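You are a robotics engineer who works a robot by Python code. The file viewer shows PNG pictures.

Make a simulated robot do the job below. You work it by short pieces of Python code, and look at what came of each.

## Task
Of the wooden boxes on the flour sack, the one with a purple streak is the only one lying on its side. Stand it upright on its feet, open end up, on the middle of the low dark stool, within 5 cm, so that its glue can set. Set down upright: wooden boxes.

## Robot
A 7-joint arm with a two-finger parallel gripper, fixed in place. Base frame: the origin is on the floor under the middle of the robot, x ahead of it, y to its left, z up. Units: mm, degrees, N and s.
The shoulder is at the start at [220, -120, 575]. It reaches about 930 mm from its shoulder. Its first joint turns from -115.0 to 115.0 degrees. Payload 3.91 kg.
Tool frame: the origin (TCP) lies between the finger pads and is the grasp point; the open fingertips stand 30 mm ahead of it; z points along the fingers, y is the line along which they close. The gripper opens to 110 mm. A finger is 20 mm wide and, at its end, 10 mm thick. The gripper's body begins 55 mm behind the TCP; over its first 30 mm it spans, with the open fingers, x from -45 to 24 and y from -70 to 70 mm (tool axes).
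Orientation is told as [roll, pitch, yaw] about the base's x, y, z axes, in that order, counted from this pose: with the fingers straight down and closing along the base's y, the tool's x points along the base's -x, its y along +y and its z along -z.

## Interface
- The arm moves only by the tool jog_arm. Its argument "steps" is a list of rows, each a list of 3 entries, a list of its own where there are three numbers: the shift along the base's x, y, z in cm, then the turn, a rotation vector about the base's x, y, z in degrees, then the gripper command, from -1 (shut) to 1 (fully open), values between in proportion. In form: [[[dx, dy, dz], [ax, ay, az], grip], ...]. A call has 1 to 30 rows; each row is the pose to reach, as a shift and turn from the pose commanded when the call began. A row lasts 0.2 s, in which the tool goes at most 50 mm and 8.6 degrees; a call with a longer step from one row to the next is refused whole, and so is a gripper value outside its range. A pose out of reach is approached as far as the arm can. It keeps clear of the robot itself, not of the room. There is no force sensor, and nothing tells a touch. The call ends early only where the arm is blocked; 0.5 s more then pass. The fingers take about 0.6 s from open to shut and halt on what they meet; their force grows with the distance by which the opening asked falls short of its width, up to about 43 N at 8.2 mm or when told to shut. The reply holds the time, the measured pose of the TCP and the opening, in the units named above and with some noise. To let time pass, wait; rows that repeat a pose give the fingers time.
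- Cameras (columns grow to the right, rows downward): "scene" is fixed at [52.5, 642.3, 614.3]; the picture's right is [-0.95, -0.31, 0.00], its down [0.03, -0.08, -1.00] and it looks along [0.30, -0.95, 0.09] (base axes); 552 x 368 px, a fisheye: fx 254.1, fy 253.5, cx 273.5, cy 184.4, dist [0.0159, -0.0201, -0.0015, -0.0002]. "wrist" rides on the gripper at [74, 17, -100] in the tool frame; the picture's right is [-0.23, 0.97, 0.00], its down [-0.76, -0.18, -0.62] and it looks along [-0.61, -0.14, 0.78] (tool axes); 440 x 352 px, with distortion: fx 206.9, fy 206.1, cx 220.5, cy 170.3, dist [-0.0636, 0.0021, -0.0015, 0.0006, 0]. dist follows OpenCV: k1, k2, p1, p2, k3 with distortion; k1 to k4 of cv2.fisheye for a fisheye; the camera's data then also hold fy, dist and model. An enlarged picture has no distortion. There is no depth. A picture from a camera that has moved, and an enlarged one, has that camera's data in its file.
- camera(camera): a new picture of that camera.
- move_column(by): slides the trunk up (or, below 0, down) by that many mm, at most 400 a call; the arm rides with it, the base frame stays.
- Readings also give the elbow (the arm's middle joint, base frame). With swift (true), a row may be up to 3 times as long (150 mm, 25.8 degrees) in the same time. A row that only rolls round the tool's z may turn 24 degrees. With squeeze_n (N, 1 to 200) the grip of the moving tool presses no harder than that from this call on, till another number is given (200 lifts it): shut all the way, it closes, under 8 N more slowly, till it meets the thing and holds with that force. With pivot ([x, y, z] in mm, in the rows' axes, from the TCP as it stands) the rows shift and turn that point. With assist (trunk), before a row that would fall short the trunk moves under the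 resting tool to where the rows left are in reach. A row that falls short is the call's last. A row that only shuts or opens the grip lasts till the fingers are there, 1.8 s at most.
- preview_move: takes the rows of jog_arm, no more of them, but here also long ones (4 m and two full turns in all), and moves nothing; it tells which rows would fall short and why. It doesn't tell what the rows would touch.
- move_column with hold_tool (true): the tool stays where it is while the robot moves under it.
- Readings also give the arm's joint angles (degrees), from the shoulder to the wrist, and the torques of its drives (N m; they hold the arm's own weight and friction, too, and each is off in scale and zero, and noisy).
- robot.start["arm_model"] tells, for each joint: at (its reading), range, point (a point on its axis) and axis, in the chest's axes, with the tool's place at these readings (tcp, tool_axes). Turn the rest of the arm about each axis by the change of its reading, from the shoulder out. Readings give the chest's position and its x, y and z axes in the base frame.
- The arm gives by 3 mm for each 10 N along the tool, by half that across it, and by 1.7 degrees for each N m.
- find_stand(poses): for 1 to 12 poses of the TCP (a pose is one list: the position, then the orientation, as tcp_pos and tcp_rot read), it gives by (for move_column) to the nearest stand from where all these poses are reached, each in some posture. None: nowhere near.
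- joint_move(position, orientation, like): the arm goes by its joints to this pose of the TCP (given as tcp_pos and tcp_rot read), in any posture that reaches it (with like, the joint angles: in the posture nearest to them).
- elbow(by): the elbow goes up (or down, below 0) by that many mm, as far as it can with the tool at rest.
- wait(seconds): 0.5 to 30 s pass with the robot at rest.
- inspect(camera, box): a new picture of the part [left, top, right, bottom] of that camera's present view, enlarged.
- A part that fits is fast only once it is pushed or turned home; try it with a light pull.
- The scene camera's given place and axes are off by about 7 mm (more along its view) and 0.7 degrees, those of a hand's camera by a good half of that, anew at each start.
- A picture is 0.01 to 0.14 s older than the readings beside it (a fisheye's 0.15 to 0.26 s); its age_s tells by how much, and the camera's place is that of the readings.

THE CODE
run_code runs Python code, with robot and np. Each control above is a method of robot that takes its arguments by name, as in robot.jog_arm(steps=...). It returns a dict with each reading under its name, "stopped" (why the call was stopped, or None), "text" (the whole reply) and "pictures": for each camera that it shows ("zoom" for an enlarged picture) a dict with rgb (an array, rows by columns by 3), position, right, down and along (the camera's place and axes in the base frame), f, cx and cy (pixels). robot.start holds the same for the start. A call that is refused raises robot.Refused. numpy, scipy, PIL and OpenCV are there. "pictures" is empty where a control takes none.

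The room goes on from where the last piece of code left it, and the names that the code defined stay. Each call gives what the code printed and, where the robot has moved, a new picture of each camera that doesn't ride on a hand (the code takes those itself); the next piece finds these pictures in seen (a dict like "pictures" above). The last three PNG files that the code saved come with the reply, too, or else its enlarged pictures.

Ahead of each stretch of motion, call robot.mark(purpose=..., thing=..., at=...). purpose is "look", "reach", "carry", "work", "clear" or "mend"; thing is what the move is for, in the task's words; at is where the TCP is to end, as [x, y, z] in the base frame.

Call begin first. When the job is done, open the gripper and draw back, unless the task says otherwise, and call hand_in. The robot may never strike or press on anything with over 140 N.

Request:
begin()

```text
The code runs in /workdir/runs/start0.
clock: 0.0
tcp_pos: [391.6, 206.5, 389.6]
tcp_rot: [-0.1, 0.2, 0.1]
width: 110.1
joint angles: [-75.0, 28.3, -14.9, 131.1, 18.6, 22.5, 44.5]
joint torques: [-0.29, -14.91, -1.06, -3.58, -0.04, 0.02, 0.09]
elbow: [286.1, 80.3, 892.3]
trunk travel left (down, up): [-150.0, 840.0]
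chest position: [219.7, 0.3, 575.1]
chest axes: [[1.0, -0.0004, -0.0006], [0.0004, 1.0, 0.0], [0.0006, 0.0, 1.0]]
at 0 s; pictures: scene
```

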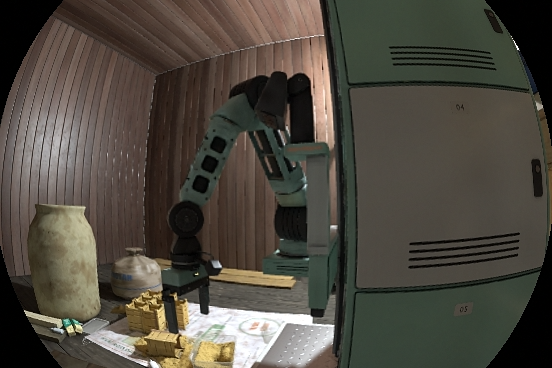

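```python
print(robot.start.keys())
print(robot.start['arm_model'])
print(robot.start['text'])
from PIL import Image
r=robot.camera(camera='wrist'); w0=r['pictures']['wrist']
print({k:v for k,v in w0.items() if k!='rgb'})
Image.fromarray(w0['rgb']).resize((1320,1056),Image.LANCZOS).save('w0.png')
r=robot.inspect(camera='scene',box=[90,250,270,368]); z=r['pictures']['zoom']
print({k:v for k,v in z.items() if k!='rgb'}, z['rgb'].shape)
Image.fromarray(z['rgb']).save('z0.png')
s0=robot.camera(camera='scene')['pictures']['scene']
print({k:v for k,v in s0.items() if k!='rgb'})
Image.fromarray(s0['rgb']).resize((1656,1104),Image.LANCZOS).save('s0.png')
```

```text
dict_keys(['stopped', 'text', 'clock', 'tcp_pos', 'tcp_rot', 'width', 'joint angles', 'joint torques', 'elbow', 'trunk travel left (down, up)', 'chest position', 'chest axes', 'pictures', 'arm_model'])
{'at': [-75.01, 28.26, -14.92, 131.08, 18.64, 22.53, 44.52], 'range': [[-112.0, 112.0], [-18.0, 155.0], [-147.0, 147.0], [2.0, 147.0], [-164.0, 164.0], [-115.0, 115.0], [-172.0, 172.0]], 'point': [[-0.3, -120.0, -99.7], [-0.4, -120.0, 0.3], [13.6, -67.7, 101.2], [64.0, 83.2, 319.1], [108.9, 144.4, 232.9], [171.8, 206.3, 20.4], [171.8, 206.3, -49.6]], 'axis': [[0.0006, 0.0, -1.0], [-0.966, 0.2587, -0.0006], [0.122, 0.4574, 0.8809], [-0.8746, 0.4691, -0.1225], [0.2736, 0.269, -0.9235], [-0.7009, 0.7133, 0.0001], [0.0002, 0.0004, -1.0]], 'slides': [False, False, False, False, False, False, False], 'tcp': [171.9, 206.3, -184.6], 'tool_axes': [[-1.0, 0.0004, -0.0002], [0.0004, 1.0, 0.0004], [0.0002, 0.0004, -1.0]]}
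clock: 0.0
tcp_pos: [391.6, 206.5, 389.6]
tcp_rot: [-0.1, 0.2, 0.1]
width: 110.1
joint angles: [-75.0, 28.3, -14.9, 131.1, 18.6, 22.5, 44.5]
joint torques: [-0.29, -14.91, -1.06, -3.58, -0.04, 0.02, 0.09]
elbow: [286.1, 80.3, 892.3]
trunk travel left (down, up): [-150.0, 840.0]
chest position: [219.7, 0.3, 575.1]
chest axes: [[1.0, -0.0004, -0.0006], [0.0004, 1.0, 0.0], [0.0006, 0.0, 1.0]]
{'position': array([319.2, 222.9, 489.5]), 'right': array([2.266e-01, 9.740e-01, 9.000e-04]), 'down': array([ 0.7624, -0.1779,  0.6221]), 'along': array([ 0.6061, -0.1403, -0.7829]), 'f': 206.9, 'cx': 220.5, 'cy': 170.3, 'fy': 206.1, 'dist': array([-0.0636,  0.0021, -0.0015,  0.0006,  0.    ]), 'model': 'radial', 'age_s': 0.021}
{'position': array([ 52.5, 642.3, 614.3]), 'right': array([-0.9523, -0.3052,  0.    ]), 'down': array([ 0.0268, -0.0837, -0.9961]), 'along': array([ 0.304 , -0.9486,  0.0879]), 'f': 474.3, 'cx': 558.5, 'cy': -67.1, 'age_s': 0.241} (552, 552, 3)
{'position': array([ 52.5, 642.3, 614.3]), 'right': array([-0.9523, -0.3052,  0.    ]), 'down': array([ 0.0268, -0.0837, -0.9961]), 'along': array([ 0.304 , -0.9486,  0.0879]), 'f': 254.1, 'cx': 273.5, 'cy': 184.4, 'fy': 253.5, 'dist': array([ 0.0159, -0.0201, -0.0015, -0.0002]), 'model': 'fisheye', 'age_s': 0.241}
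at 0 s; pictures: w0.png, z0.png, s0.png
```

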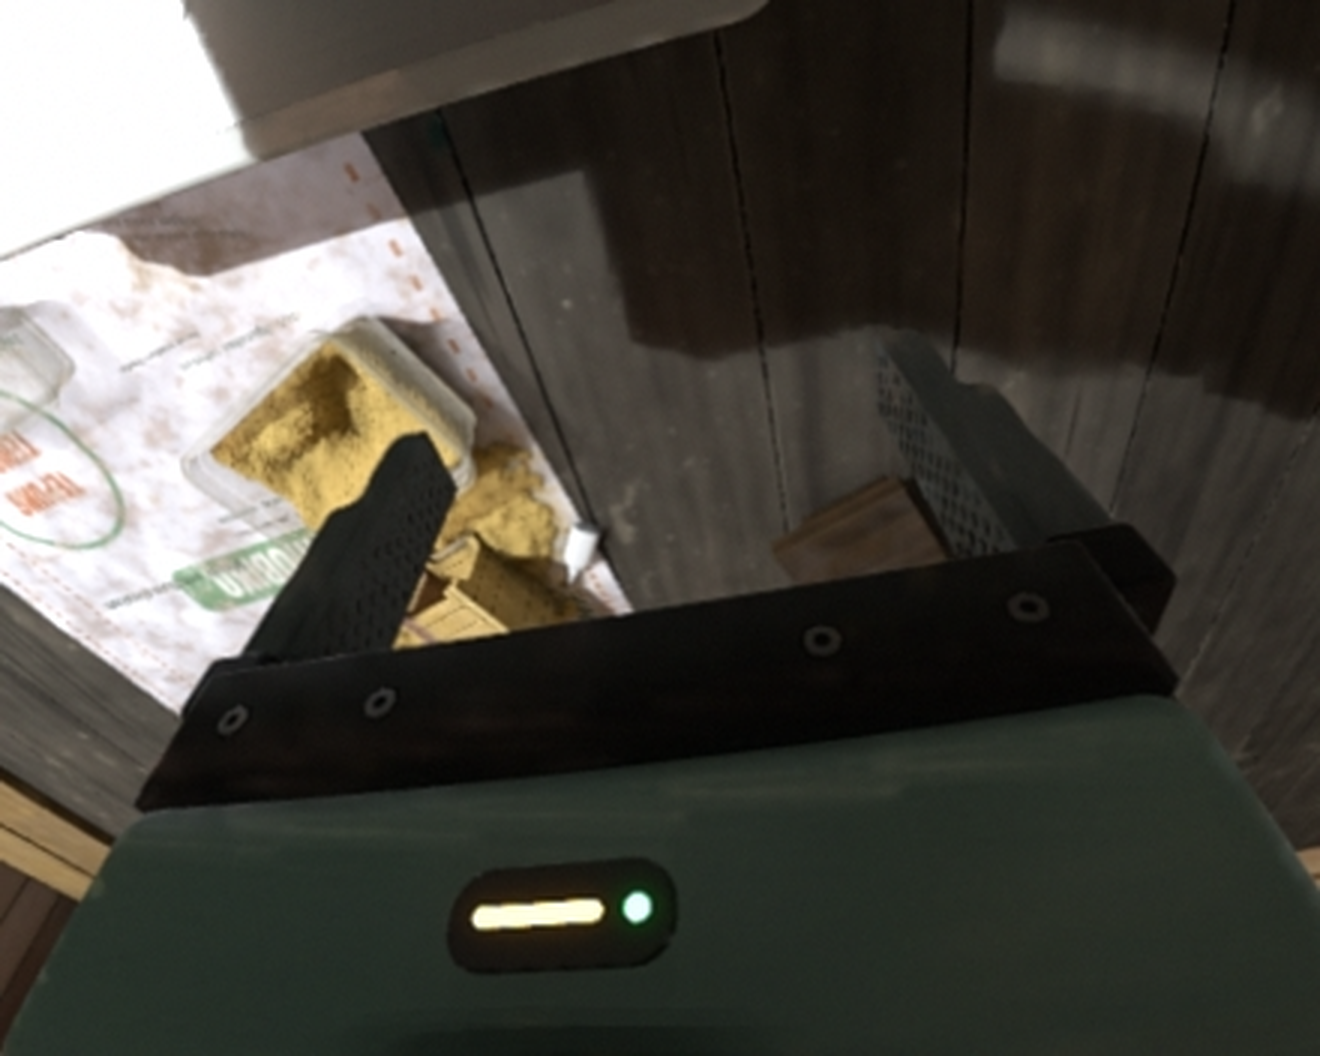

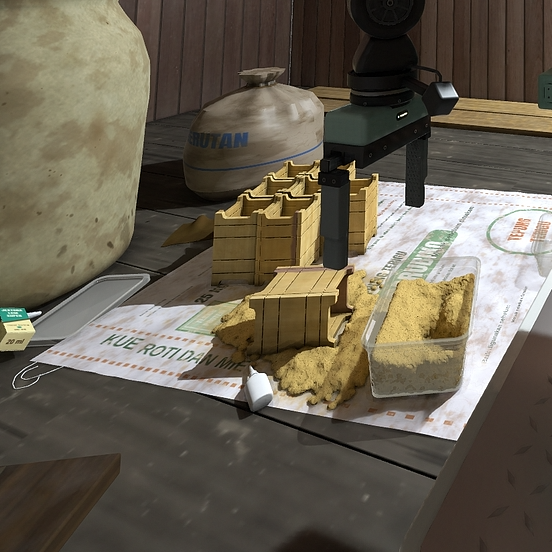

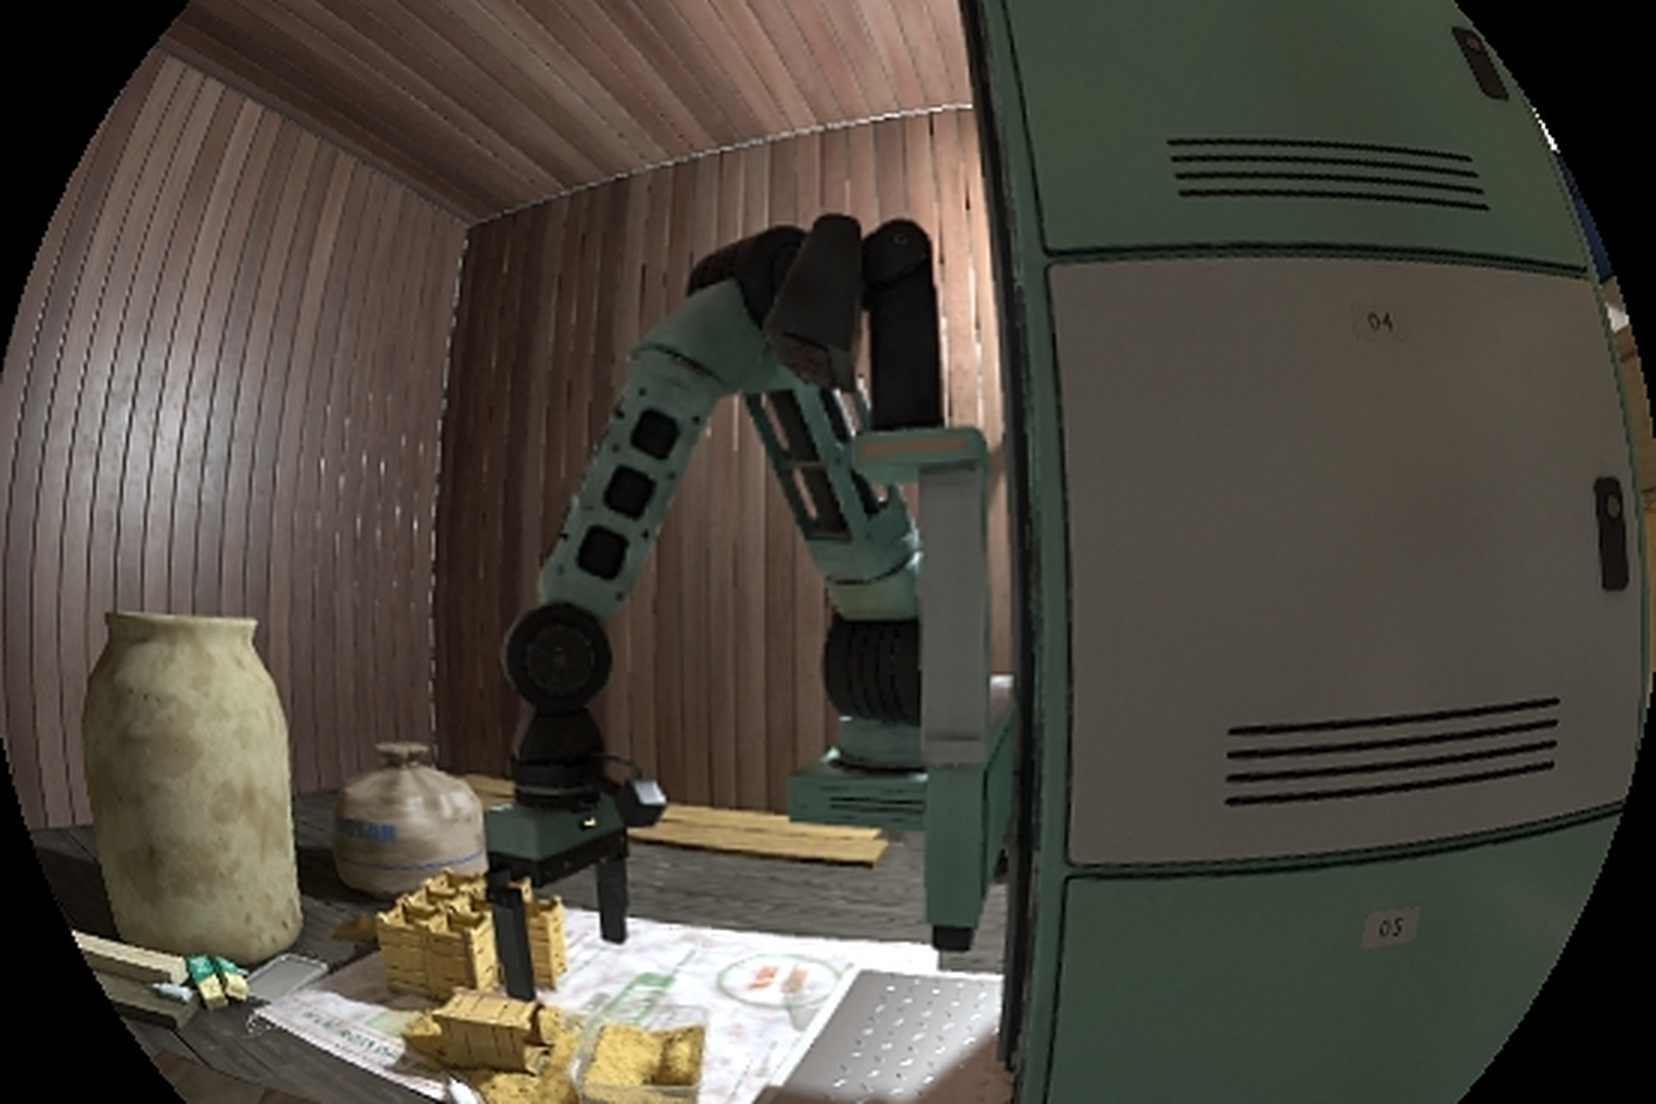

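```python
import cv2
def zoom(cam,box,name=None,scale=2):
    z=robot.inspect(camera=cam,box=box)['pictures']['zoom']
    if name:
        im=Image.fromarray(z['rgb']); im.resize((im.width*scale,im.height*scale),Image.LANCZOS).save(name)
    print(name,{k:v for k,v in z.items() if k in('f','cx','cy','along')}, z['rgb'].shape)
    return z
def ray(p,u,v):
    if p.get('model')=='radial':
        K=np.array([[p['f'],0,p['cx']],[0,p['fy'],p['cy']],[0,0,1]])
        x,y=cv2.undistortPointsIter(np.array([[[u,v]]],float),K,p['dist'],None,None,(3,100,1e-9))[0,0]
    elif p.get('model')=='fisheye':
        K=np.array([[p['f'],0,p['cx']],[0,p['fy'],p['cy']],[0,0,1]])
        x,y=cv2.fisheye.undistortPoints(np.array([[[u,v]]],float),K,p['dist'])[0,0]
    else:
        x=(u-p['cx'])/p['f'];y=(v-p['cy'])/p['f']
    d=p['along']+x*p['right']+y*p['down']
    return d/np.linalg.norm(d)
def onz(p,u,v,z=0):
    d=ray(p,u,v); return p['position']+d*(z-p['position'][2])/d[2]
def proj(p,X):
    X=np.atleast_2d(np.array(X,float))-p['position']
    c=np.stack([X@p['right'],X@p['down'],X@p['along']],1)
    if p.get('model')=='radial':
        K=np.array([[p['f'],0,p['cx']],[0,p['fy'],p['cy']],[0,0,1]])
        return cv2.projectPoints(c,np.zeros(3),np.zeros(3),K,p['dist'])[0][:,0]
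    if p.get('model')=='fisheye':
        K=np.array([[p['f'],0,p['cx']],[0,p['fy'],p['cy']],[0,0,1]])
        return cv2.fisheye.projectPoints(c[None],np.zeros(3),np.zeros(3),K,p['dist'])[0][0]
    return np.stack([p['cx']+p['f']*c[:,0]/c[:,2],p['cy']+p['f']*c[:,1]/c[:,2]],1)
def tri(obs):
    A=np.zeros((3,3));b=np.zeros(3)
    for p,u,v in obs:
        d=ray(p,u,v);M=np.eye(3)-np.outer(d,d);A+=M;b+=M@p['position']
    X=np.linalg.solve(A,b)
    return X,[float(np.linalg.norm(np.cross(X-p['position'],ray(p,u,v)))) for p,u,v in obs]
z1=zoom('scene',[130,315,200,368],'z1.png')
z2=zoom('scene',[20,290,140,368],'z2.png')
z3=zoom('wrist',[100,150,220,240],'z3.png')
```

```text
z1.png {'along': array([ 0.304 , -0.9486,  0.0879]), 'f': 1147.7, 'cx': 927.0, 'cy': -652.9} (552, 552, 3)
z2.png {'along': array([ 0.304 , -0.9486,  0.0879]), 'f': 333.8, 'cx': 715.7, 'cy': -164.0} (552, 552, 3)
z3.png {'along': array([ 0.6061, -0.1403, -0.7829]), 'f': 734.2, 'cx': 441.7, 'cy': 83.6} (351, 440, 3)
at 0 s; pictures: z1.png, z2.png, z3.png
```

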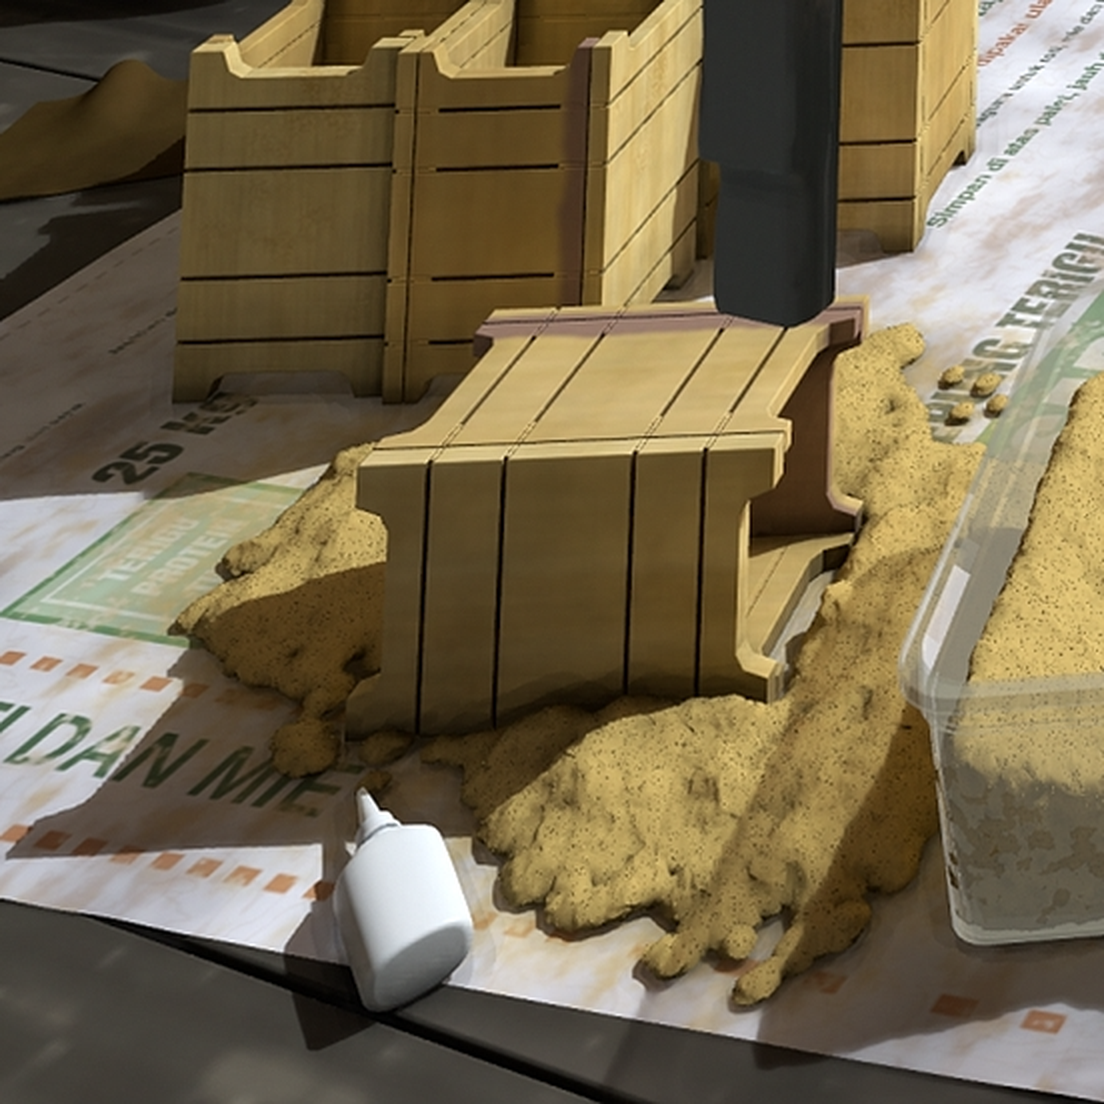

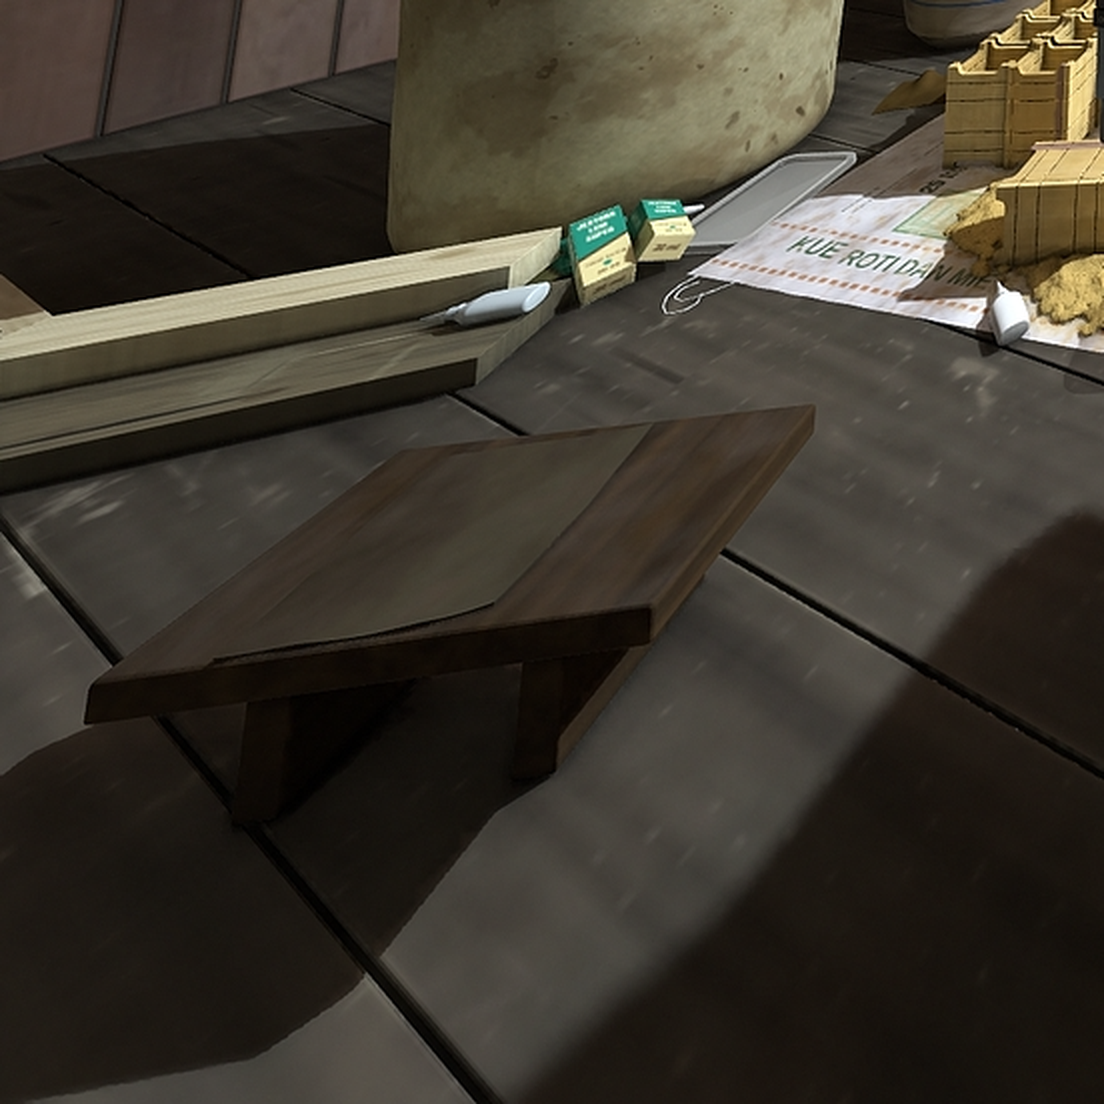

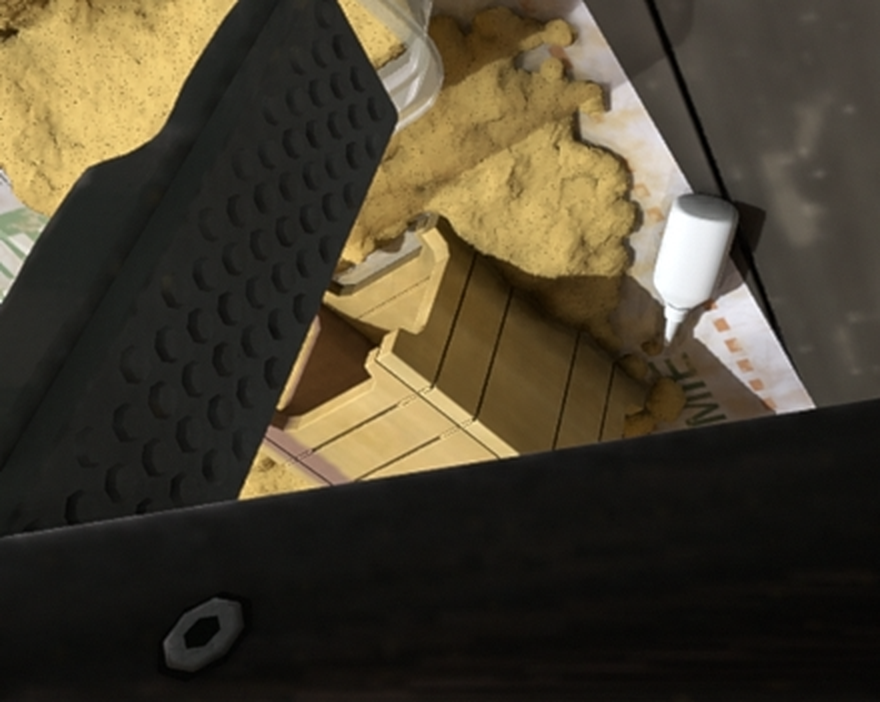

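```python
np.set_printoptions(precision=1,suppress=True)
def T(a,b): return tri([(z1,a[0]/2,a[1]/2),(z3,b[0]/2,b[1]/2)])
print('top near open',T((784,447),(394,335)))
print('bot near open',T((779,698),(441,215)))
print('bottle tip',T((361,789),(668,346)))
print('groove1 top',T((706,452),(434,388)))
print('groove2 top',T((636,455),(474,420)))
for n,p in dict(botnearopen=(775,702),botnearfoot=(346,738),botfaropen=(855,545),st1=(174,400),st2=(400,402),st3=(915,251)).items():
    print(n,onz(z1,p[0]/2,p[1]/2,2))
for h in (65,70,75,80,85):
  print(h,[onz(z1,p[0]/2,p[1]/2,h) for p in [(783,447),(357,463),(490,311),(868,296)]])
for h in (80,100,120,140):
  print(h,[onz(z2,p[0]/2,p[1]/2,h) for p in [(815,405),(652,606),(90,685),(405,450)]])
print([onz(z2,p[0]/2,p[1]/2,0) for p in [(232,823),(275,820),(512,782),(555,773)]])
z4=zoom('wrist',[240,140,340,215],'z4.png')
z5=zoom('scene',[150,328,190,360],'z5.png')
z6=zoom('scene',[55,335,125,368],'z6.png')
```

```text
top near open (array([679.8, -63.8,  69.1]), [3.4023218399366733, 3.4023218399365])
bot near open (array([688.6, -72.1, -20.8]), [6.232482143628641, 6.232482143628512])
bottle tip (array([790.3,   3.9, -18.4]), [5.235760469371888, 5.235760469371949])
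groove1 top (array([719. , -67.3,  59. ]), [5.346915530261045, 5.346915530260935])
groove2 top (array([741.2, -58.2,  59.4]), [5.202968417426536, 5.202968417426537])
botnearopen [658.3 -44.2   2. ]
botnearfoot [783.2  11.9   2. ]
botfaropen [ 686.  -113.8    2. ]
st1 [1010.7  -96.8    2. ]
st2 [ 921.6 -124.     2. ]
st3 [ 794.1 -275.1    2. ]
65 [array([680.2, -68.2,  65. ]), array([816.8, -15.6,  65. ]), array([848. , -97.2,  65. ]), array([ 714.5, -150.1,   65. ])]
70 [array([674.5, -61.7,  70. ]), array([809.8,  -9.6,  70. ]), array([840.7, -90.4,  70. ]), array([ 708.5, -142.9,   70. ])]
75 [array([668.8, -55.2,  75. ]), array([802.9,  -3.6,  75. ]), array([833.5, -83.7,  75. ]), array([ 702.4, -135.6,   75. ])]
80 [array([663.1, -48.8,  80. ]), array([795.9,   2.4,  80. ]), array([826.3, -77. ,  80. ]), array([ 696.4, -128.4,   80. ])]
85 [array([657.4, -42.3,  85. ]), array([789. ,   8.4,  85. ]), array([819. , -70.3,  85. ]), array([ 690.4, -121.2,   85. ])]
80 [array([696.7, 239.3,  80. ]), array([647.2, 352. ,  80. ]), array([900. , 468.8,  80. ]), array([948.5, 355. ,  80. ])]
100 [array([672.6, 254.3, 100. ]), array([624.9, 362.9, 100. ]), array([868.3, 475.3, 100. ]), array([915. , 365.8, 100. ])]
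120 [array([648.5, 269.4, 120. ]), array([602.7, 373.7, 120. ]), array([836.6, 481.8, 120. ]), array([881.5, 376.5, 120. ])]
140 [array([624.4, 284.5, 140. ]), array([580.4, 384.6, 140. ]), array([804.9, 488.2, 140. ]), array([847.9, 387.3, 140. ])]
[array([829.5, 437. ,   0. ]), array([808.4, 429.1,   0. ]), array([702.7, 380.9,   0. ]), array([684. , 371.3,   0. ])]
z4.png {'along': array([ 0.6, -0.1, -0.8]), 'f': 883.6, 'cx': -83.2, 'cy': 142.9} (351, 440, 3)
z5.png {'along': array([ 0.3, -0.9,  0.1]), 'f': 2059.2, 'cx': 1338.0, 'cy': -1356.6} (552, 552, 3)
z6.png {'along': array([ 0.3, -0.9,  0.1]), 'f': 401.9, 'cx': 861.6, 'cy': -309.9} (552, 552, 3)
at 0 s; pictures: z4.png, z5.png, z6.png
```

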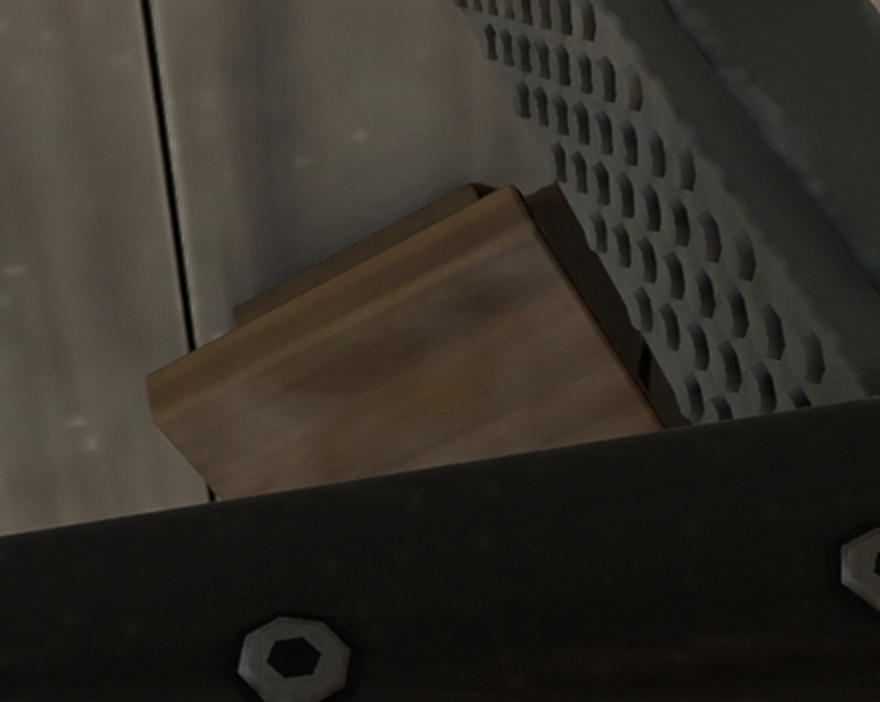

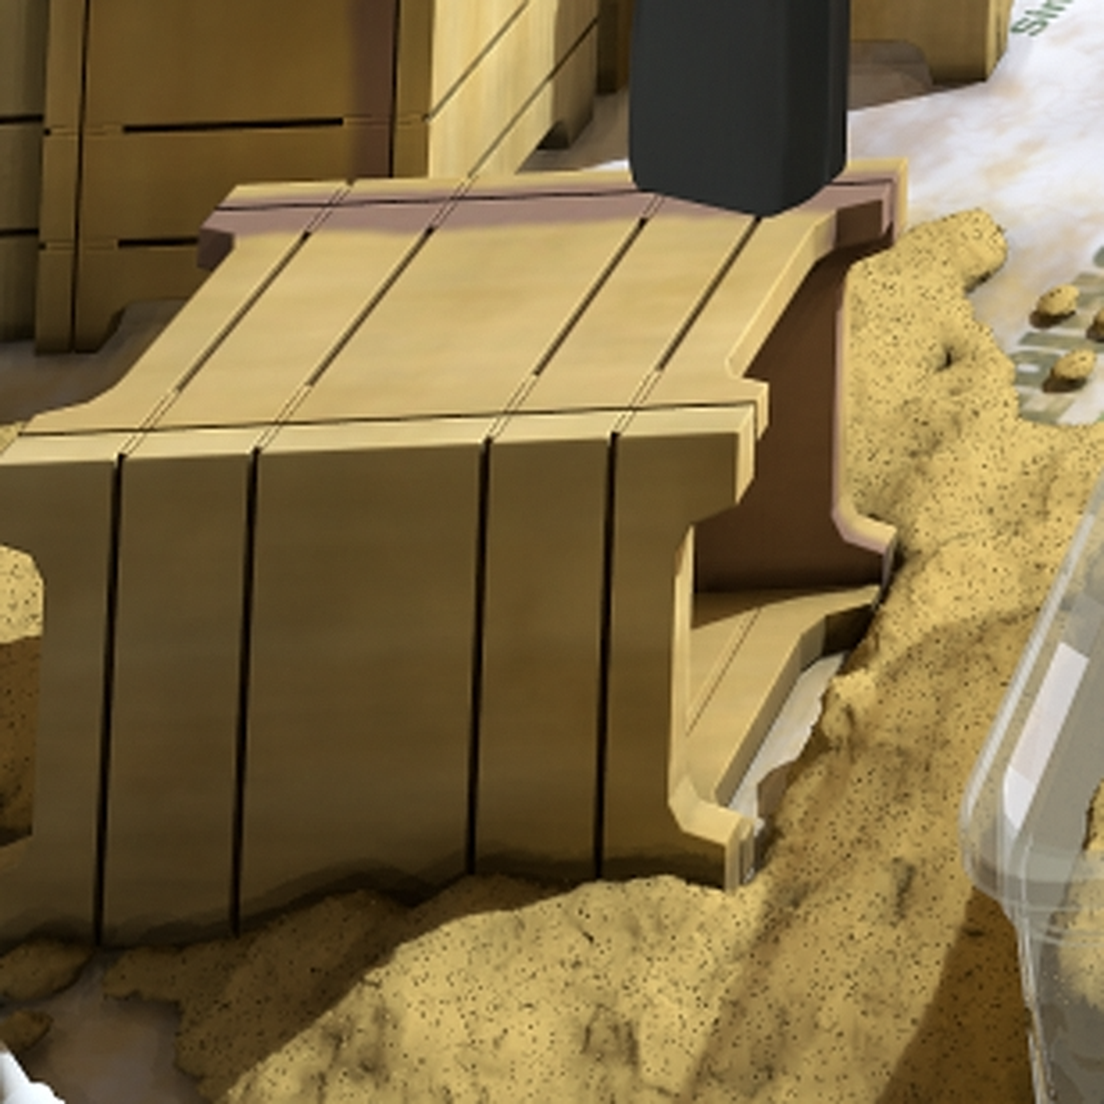

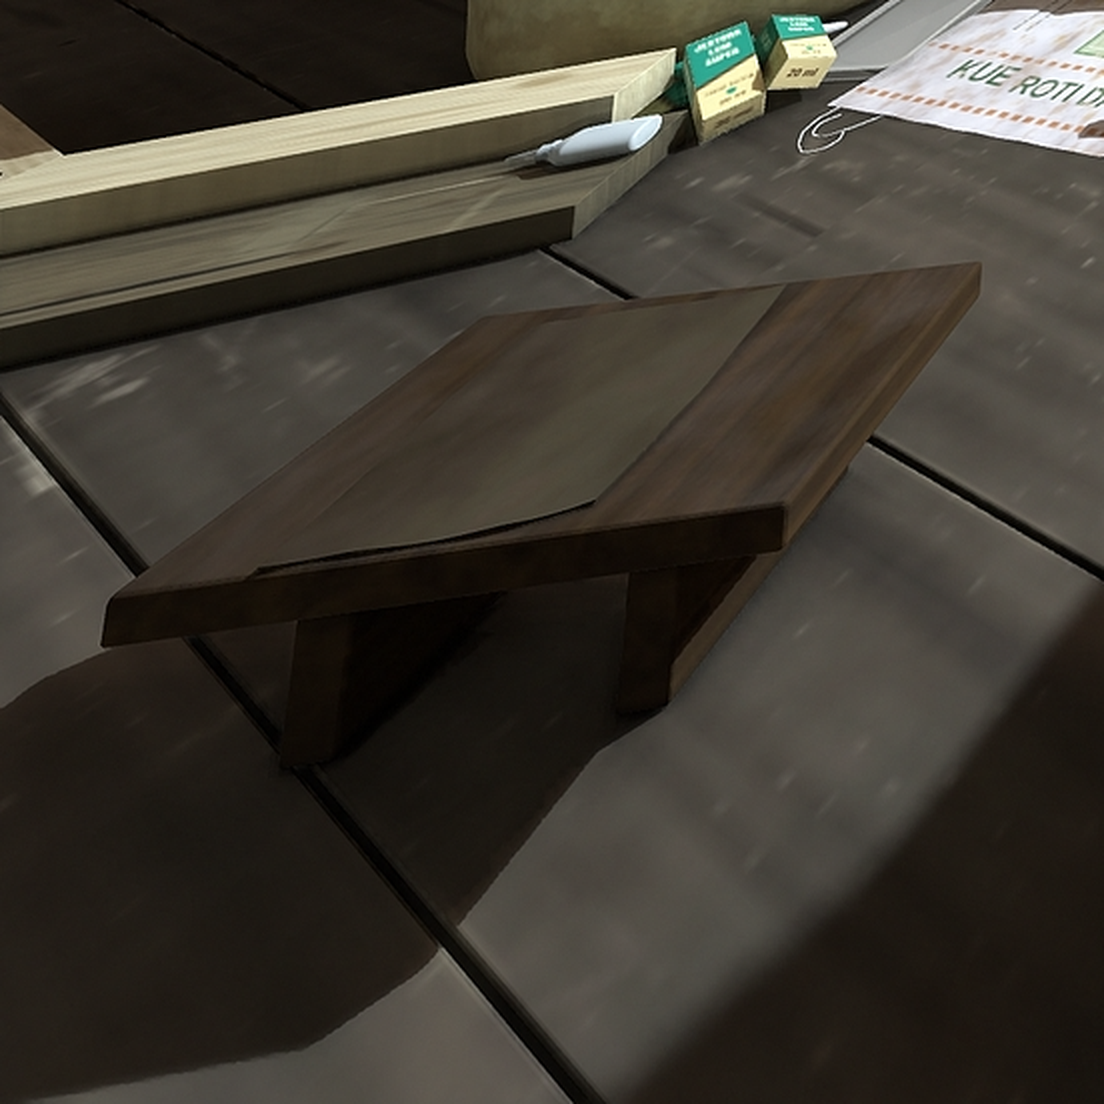

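```python
print('stool c1',tri([(z6,979/2,263/2),(z4,157/2,422/2)]))
print('stool c2',tri([(z6,784/2,504/2),(z4,530/2,216/2)]))
print('stool c1 low',tri([(z6,980/2,292/2),(z4,147/2,376/2)]))
print('stool c2 low',tri([(z6,783/2,549/2),(z4,513/2,185/2)]))
print('leg',tri([(z6,667/2,706/2),(z4,473/2,183/2)]))
z7=zoom('scene',[180,325,250,368],'z7.png')
z8=zoom('wrist',[50,90,210,220],'z8.png',3)
z9=zoom('scene',[155,280,215,340],'z9.png')
```

```text
stool c1 (array([710. , 235.4,  76. ]), [4.889891376333088, 4.889891376333239])
stool c2 (array([655.9, 349.8,  76.6]), [2.8742509548358743, 2.8742509548358988])
stool c1 low (array([706.8, 235.2,  58.5]), [4.2727758539456655, 4.2727758539458565])
stool c2 low (array([656.2, 349.8,  57.3]), [5.098698188868132, 5.09869818886813])
leg (array([717. , 360.4, -24.7]), [5.2431625349946955, 5.243162534994706])
z7.png {'along': array([ 0.3, -0.9,  0.1]), 'f': 1477.0, 'cx': 704.0, 'cy': -875.1} (552, 552, 3)
z8.png {'along': array([ 0.6, -0.1, -0.8]), 'f': 525.3, 'cx': 463.0, 'cy': 216.2} (351, 440, 3)
z9.png {'along': array([ 0.3, -0.9,  0.1]), 'f': 1500.0, 'cx': 899.2, 'cy': -604.5} (552, 552, 3)
at 0 s; pictures: z7.png, z8.png, z9.png
```

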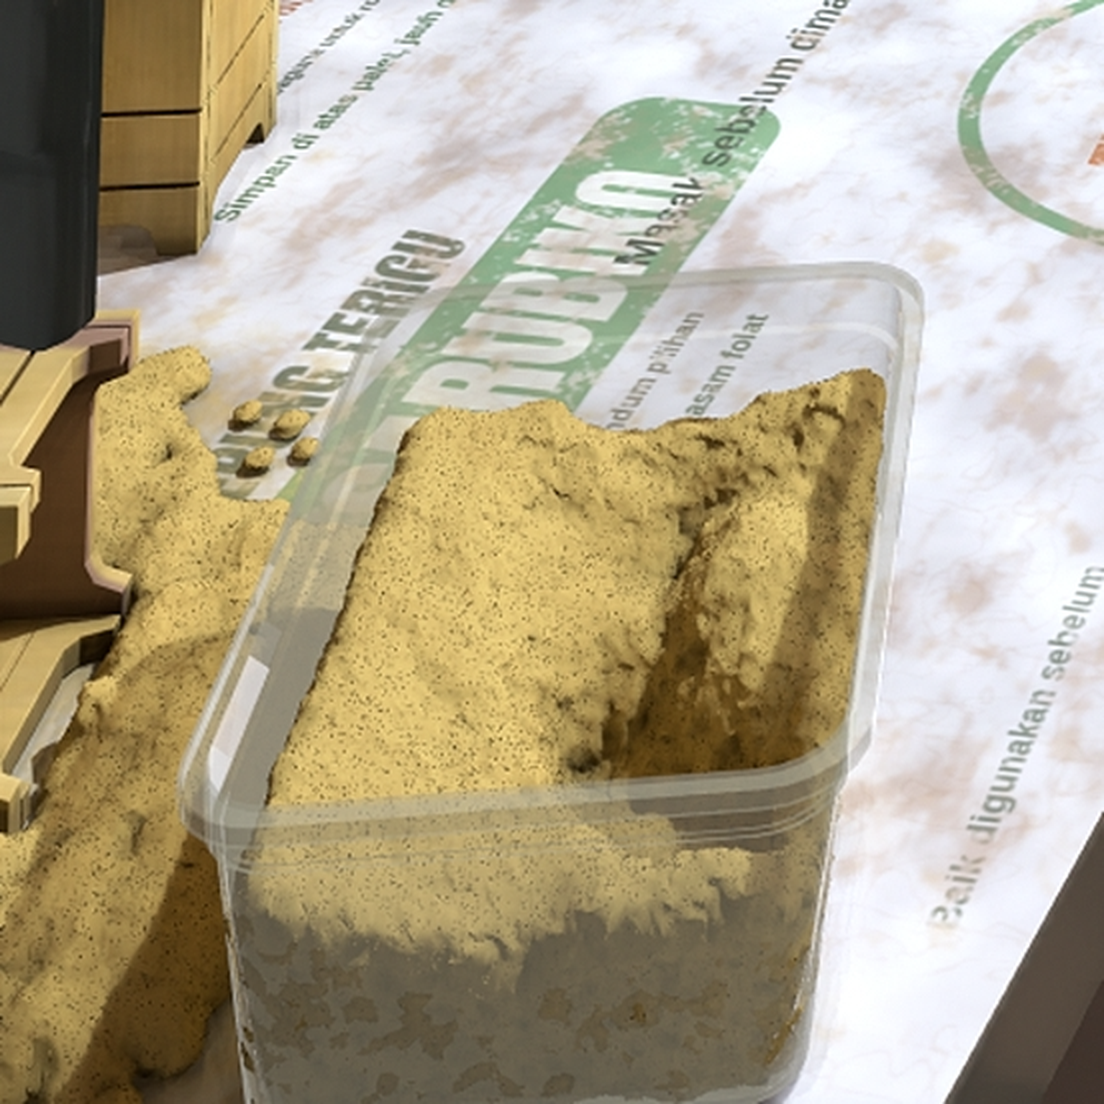

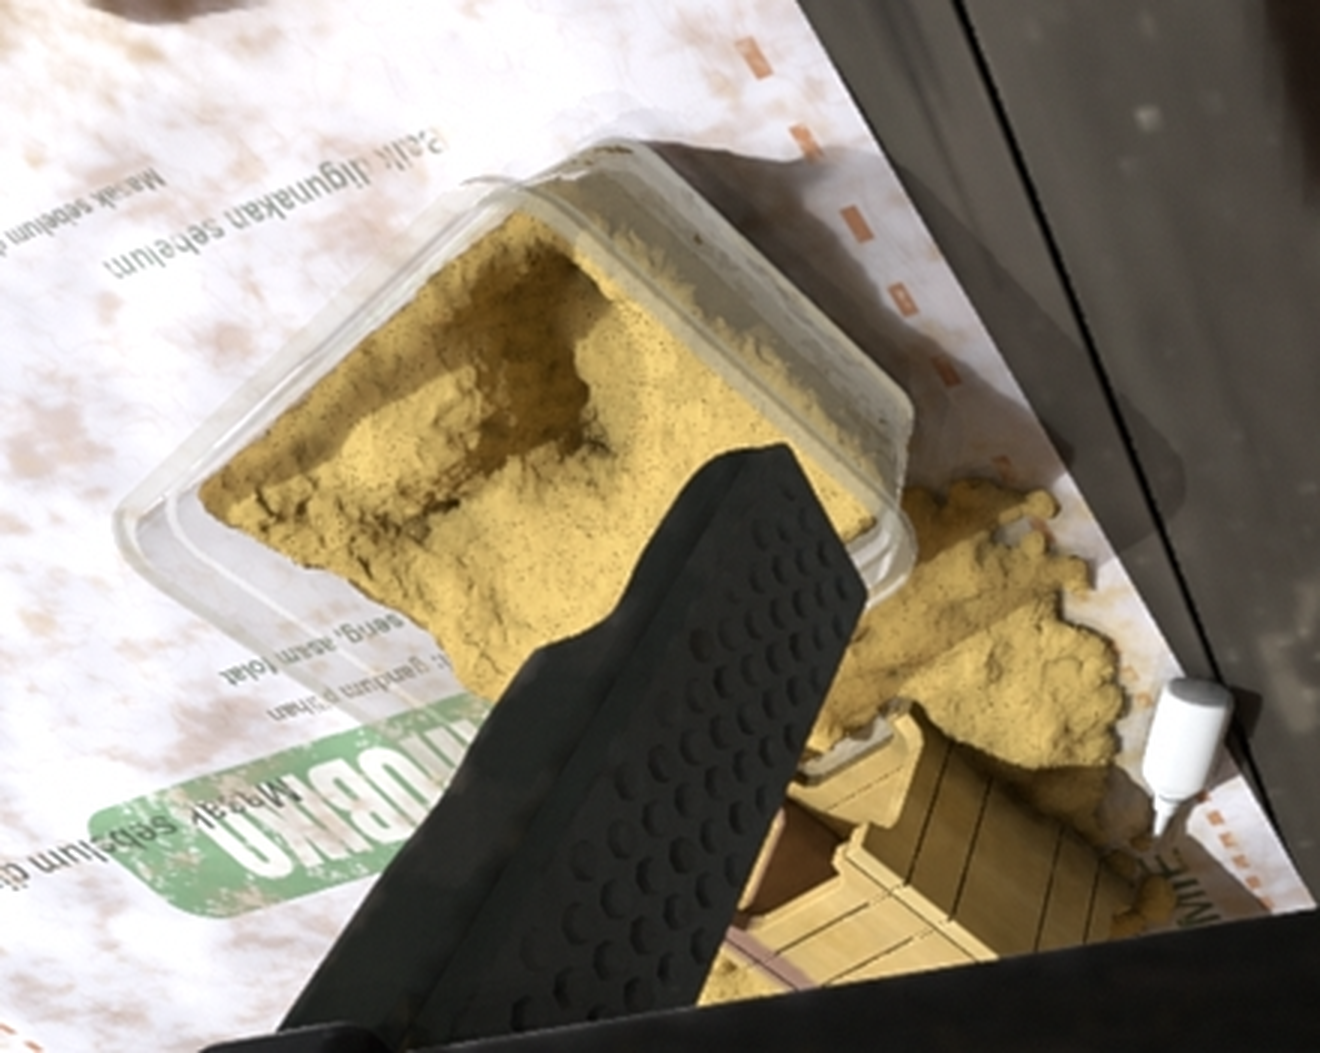

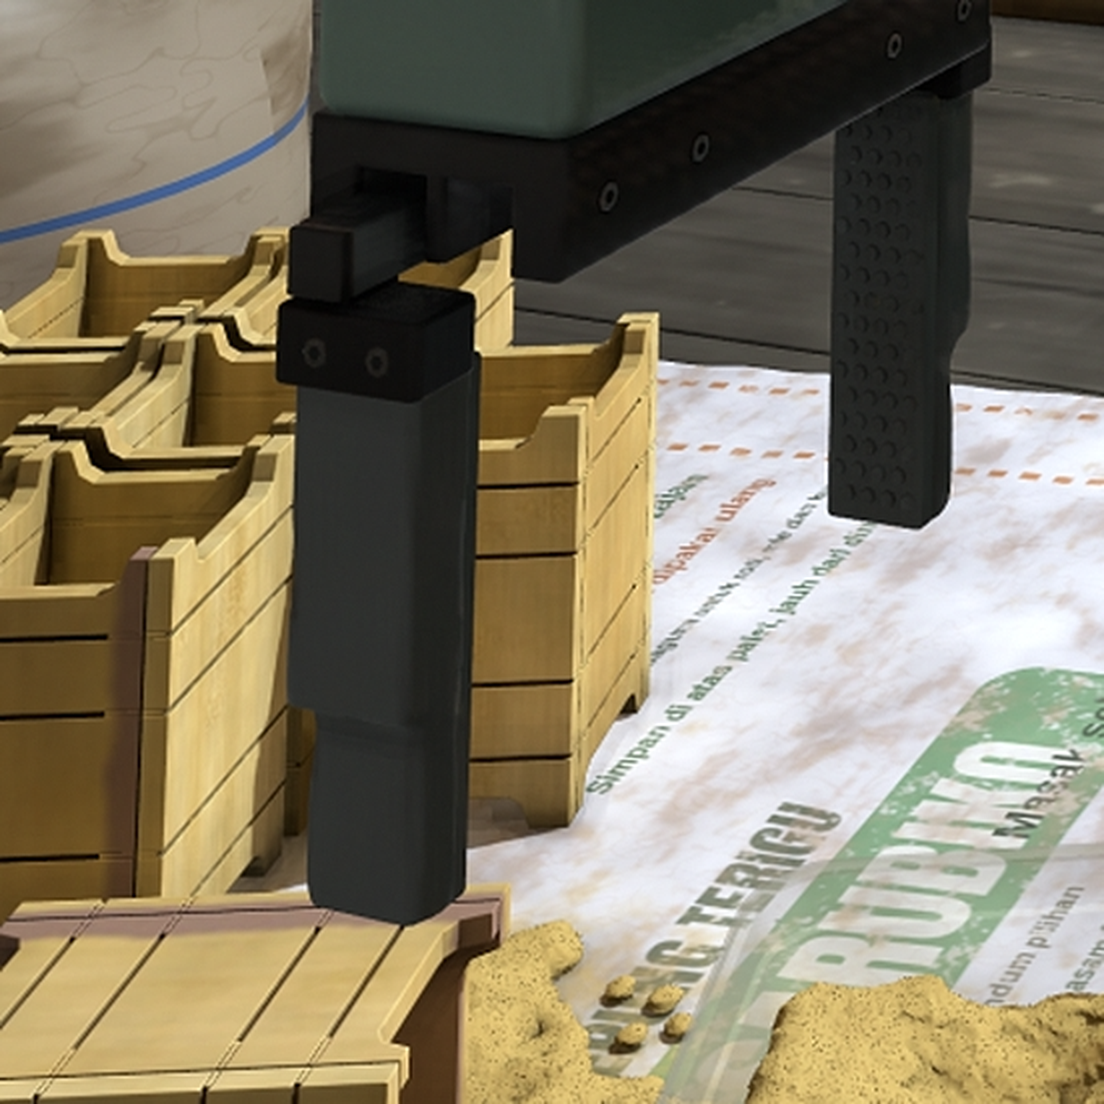

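```python
from scipy.spatial.transform import Rotation as Rot
from scipy.optimize import least_squares
R0=np.diag([-1.,1,-1])
def Rtool(rpy): return Rot.from_euler('xyz',rpy,degrees=True).as_matrix()@R0
zf=zoom('wrist',[270,90,370,190],'zf.png',3)
zg=zoom('wrist',[110,130,170,190],'zg.png',3)
rs=[robot.camera(camera='wrist') for i in range(5)]
print(rs[0].keys()); print(rs[0]['text'])
print([r['pictures']['wrist']['position'] for r in rs])
```

```text
zf.png {'along': array([ 0.6, -0.1, -0.8]), 'f': 692.8, 'cx': -124.8, 'cy': 281.4} (351, 440, 3)
zg.png {'along': array([ 0.6, -0.1, -0.8]), 'f': 1180.0, 'cx': 686.5, 'cy': 235.0} (351, 440, 3)
dict_keys(['stopped', 'text', 'taken', 'pictures'])
taken
[array([319.2, 222.9, 489.5]), array([319.2, 222.9, 489.5]), array([319.2, 222.9, 489.5]), array([319.2, 222.9, 489.5]), array([319.2, 222.9, 489.5])]
at 0 s; pictures: zf.png, zg.png
```

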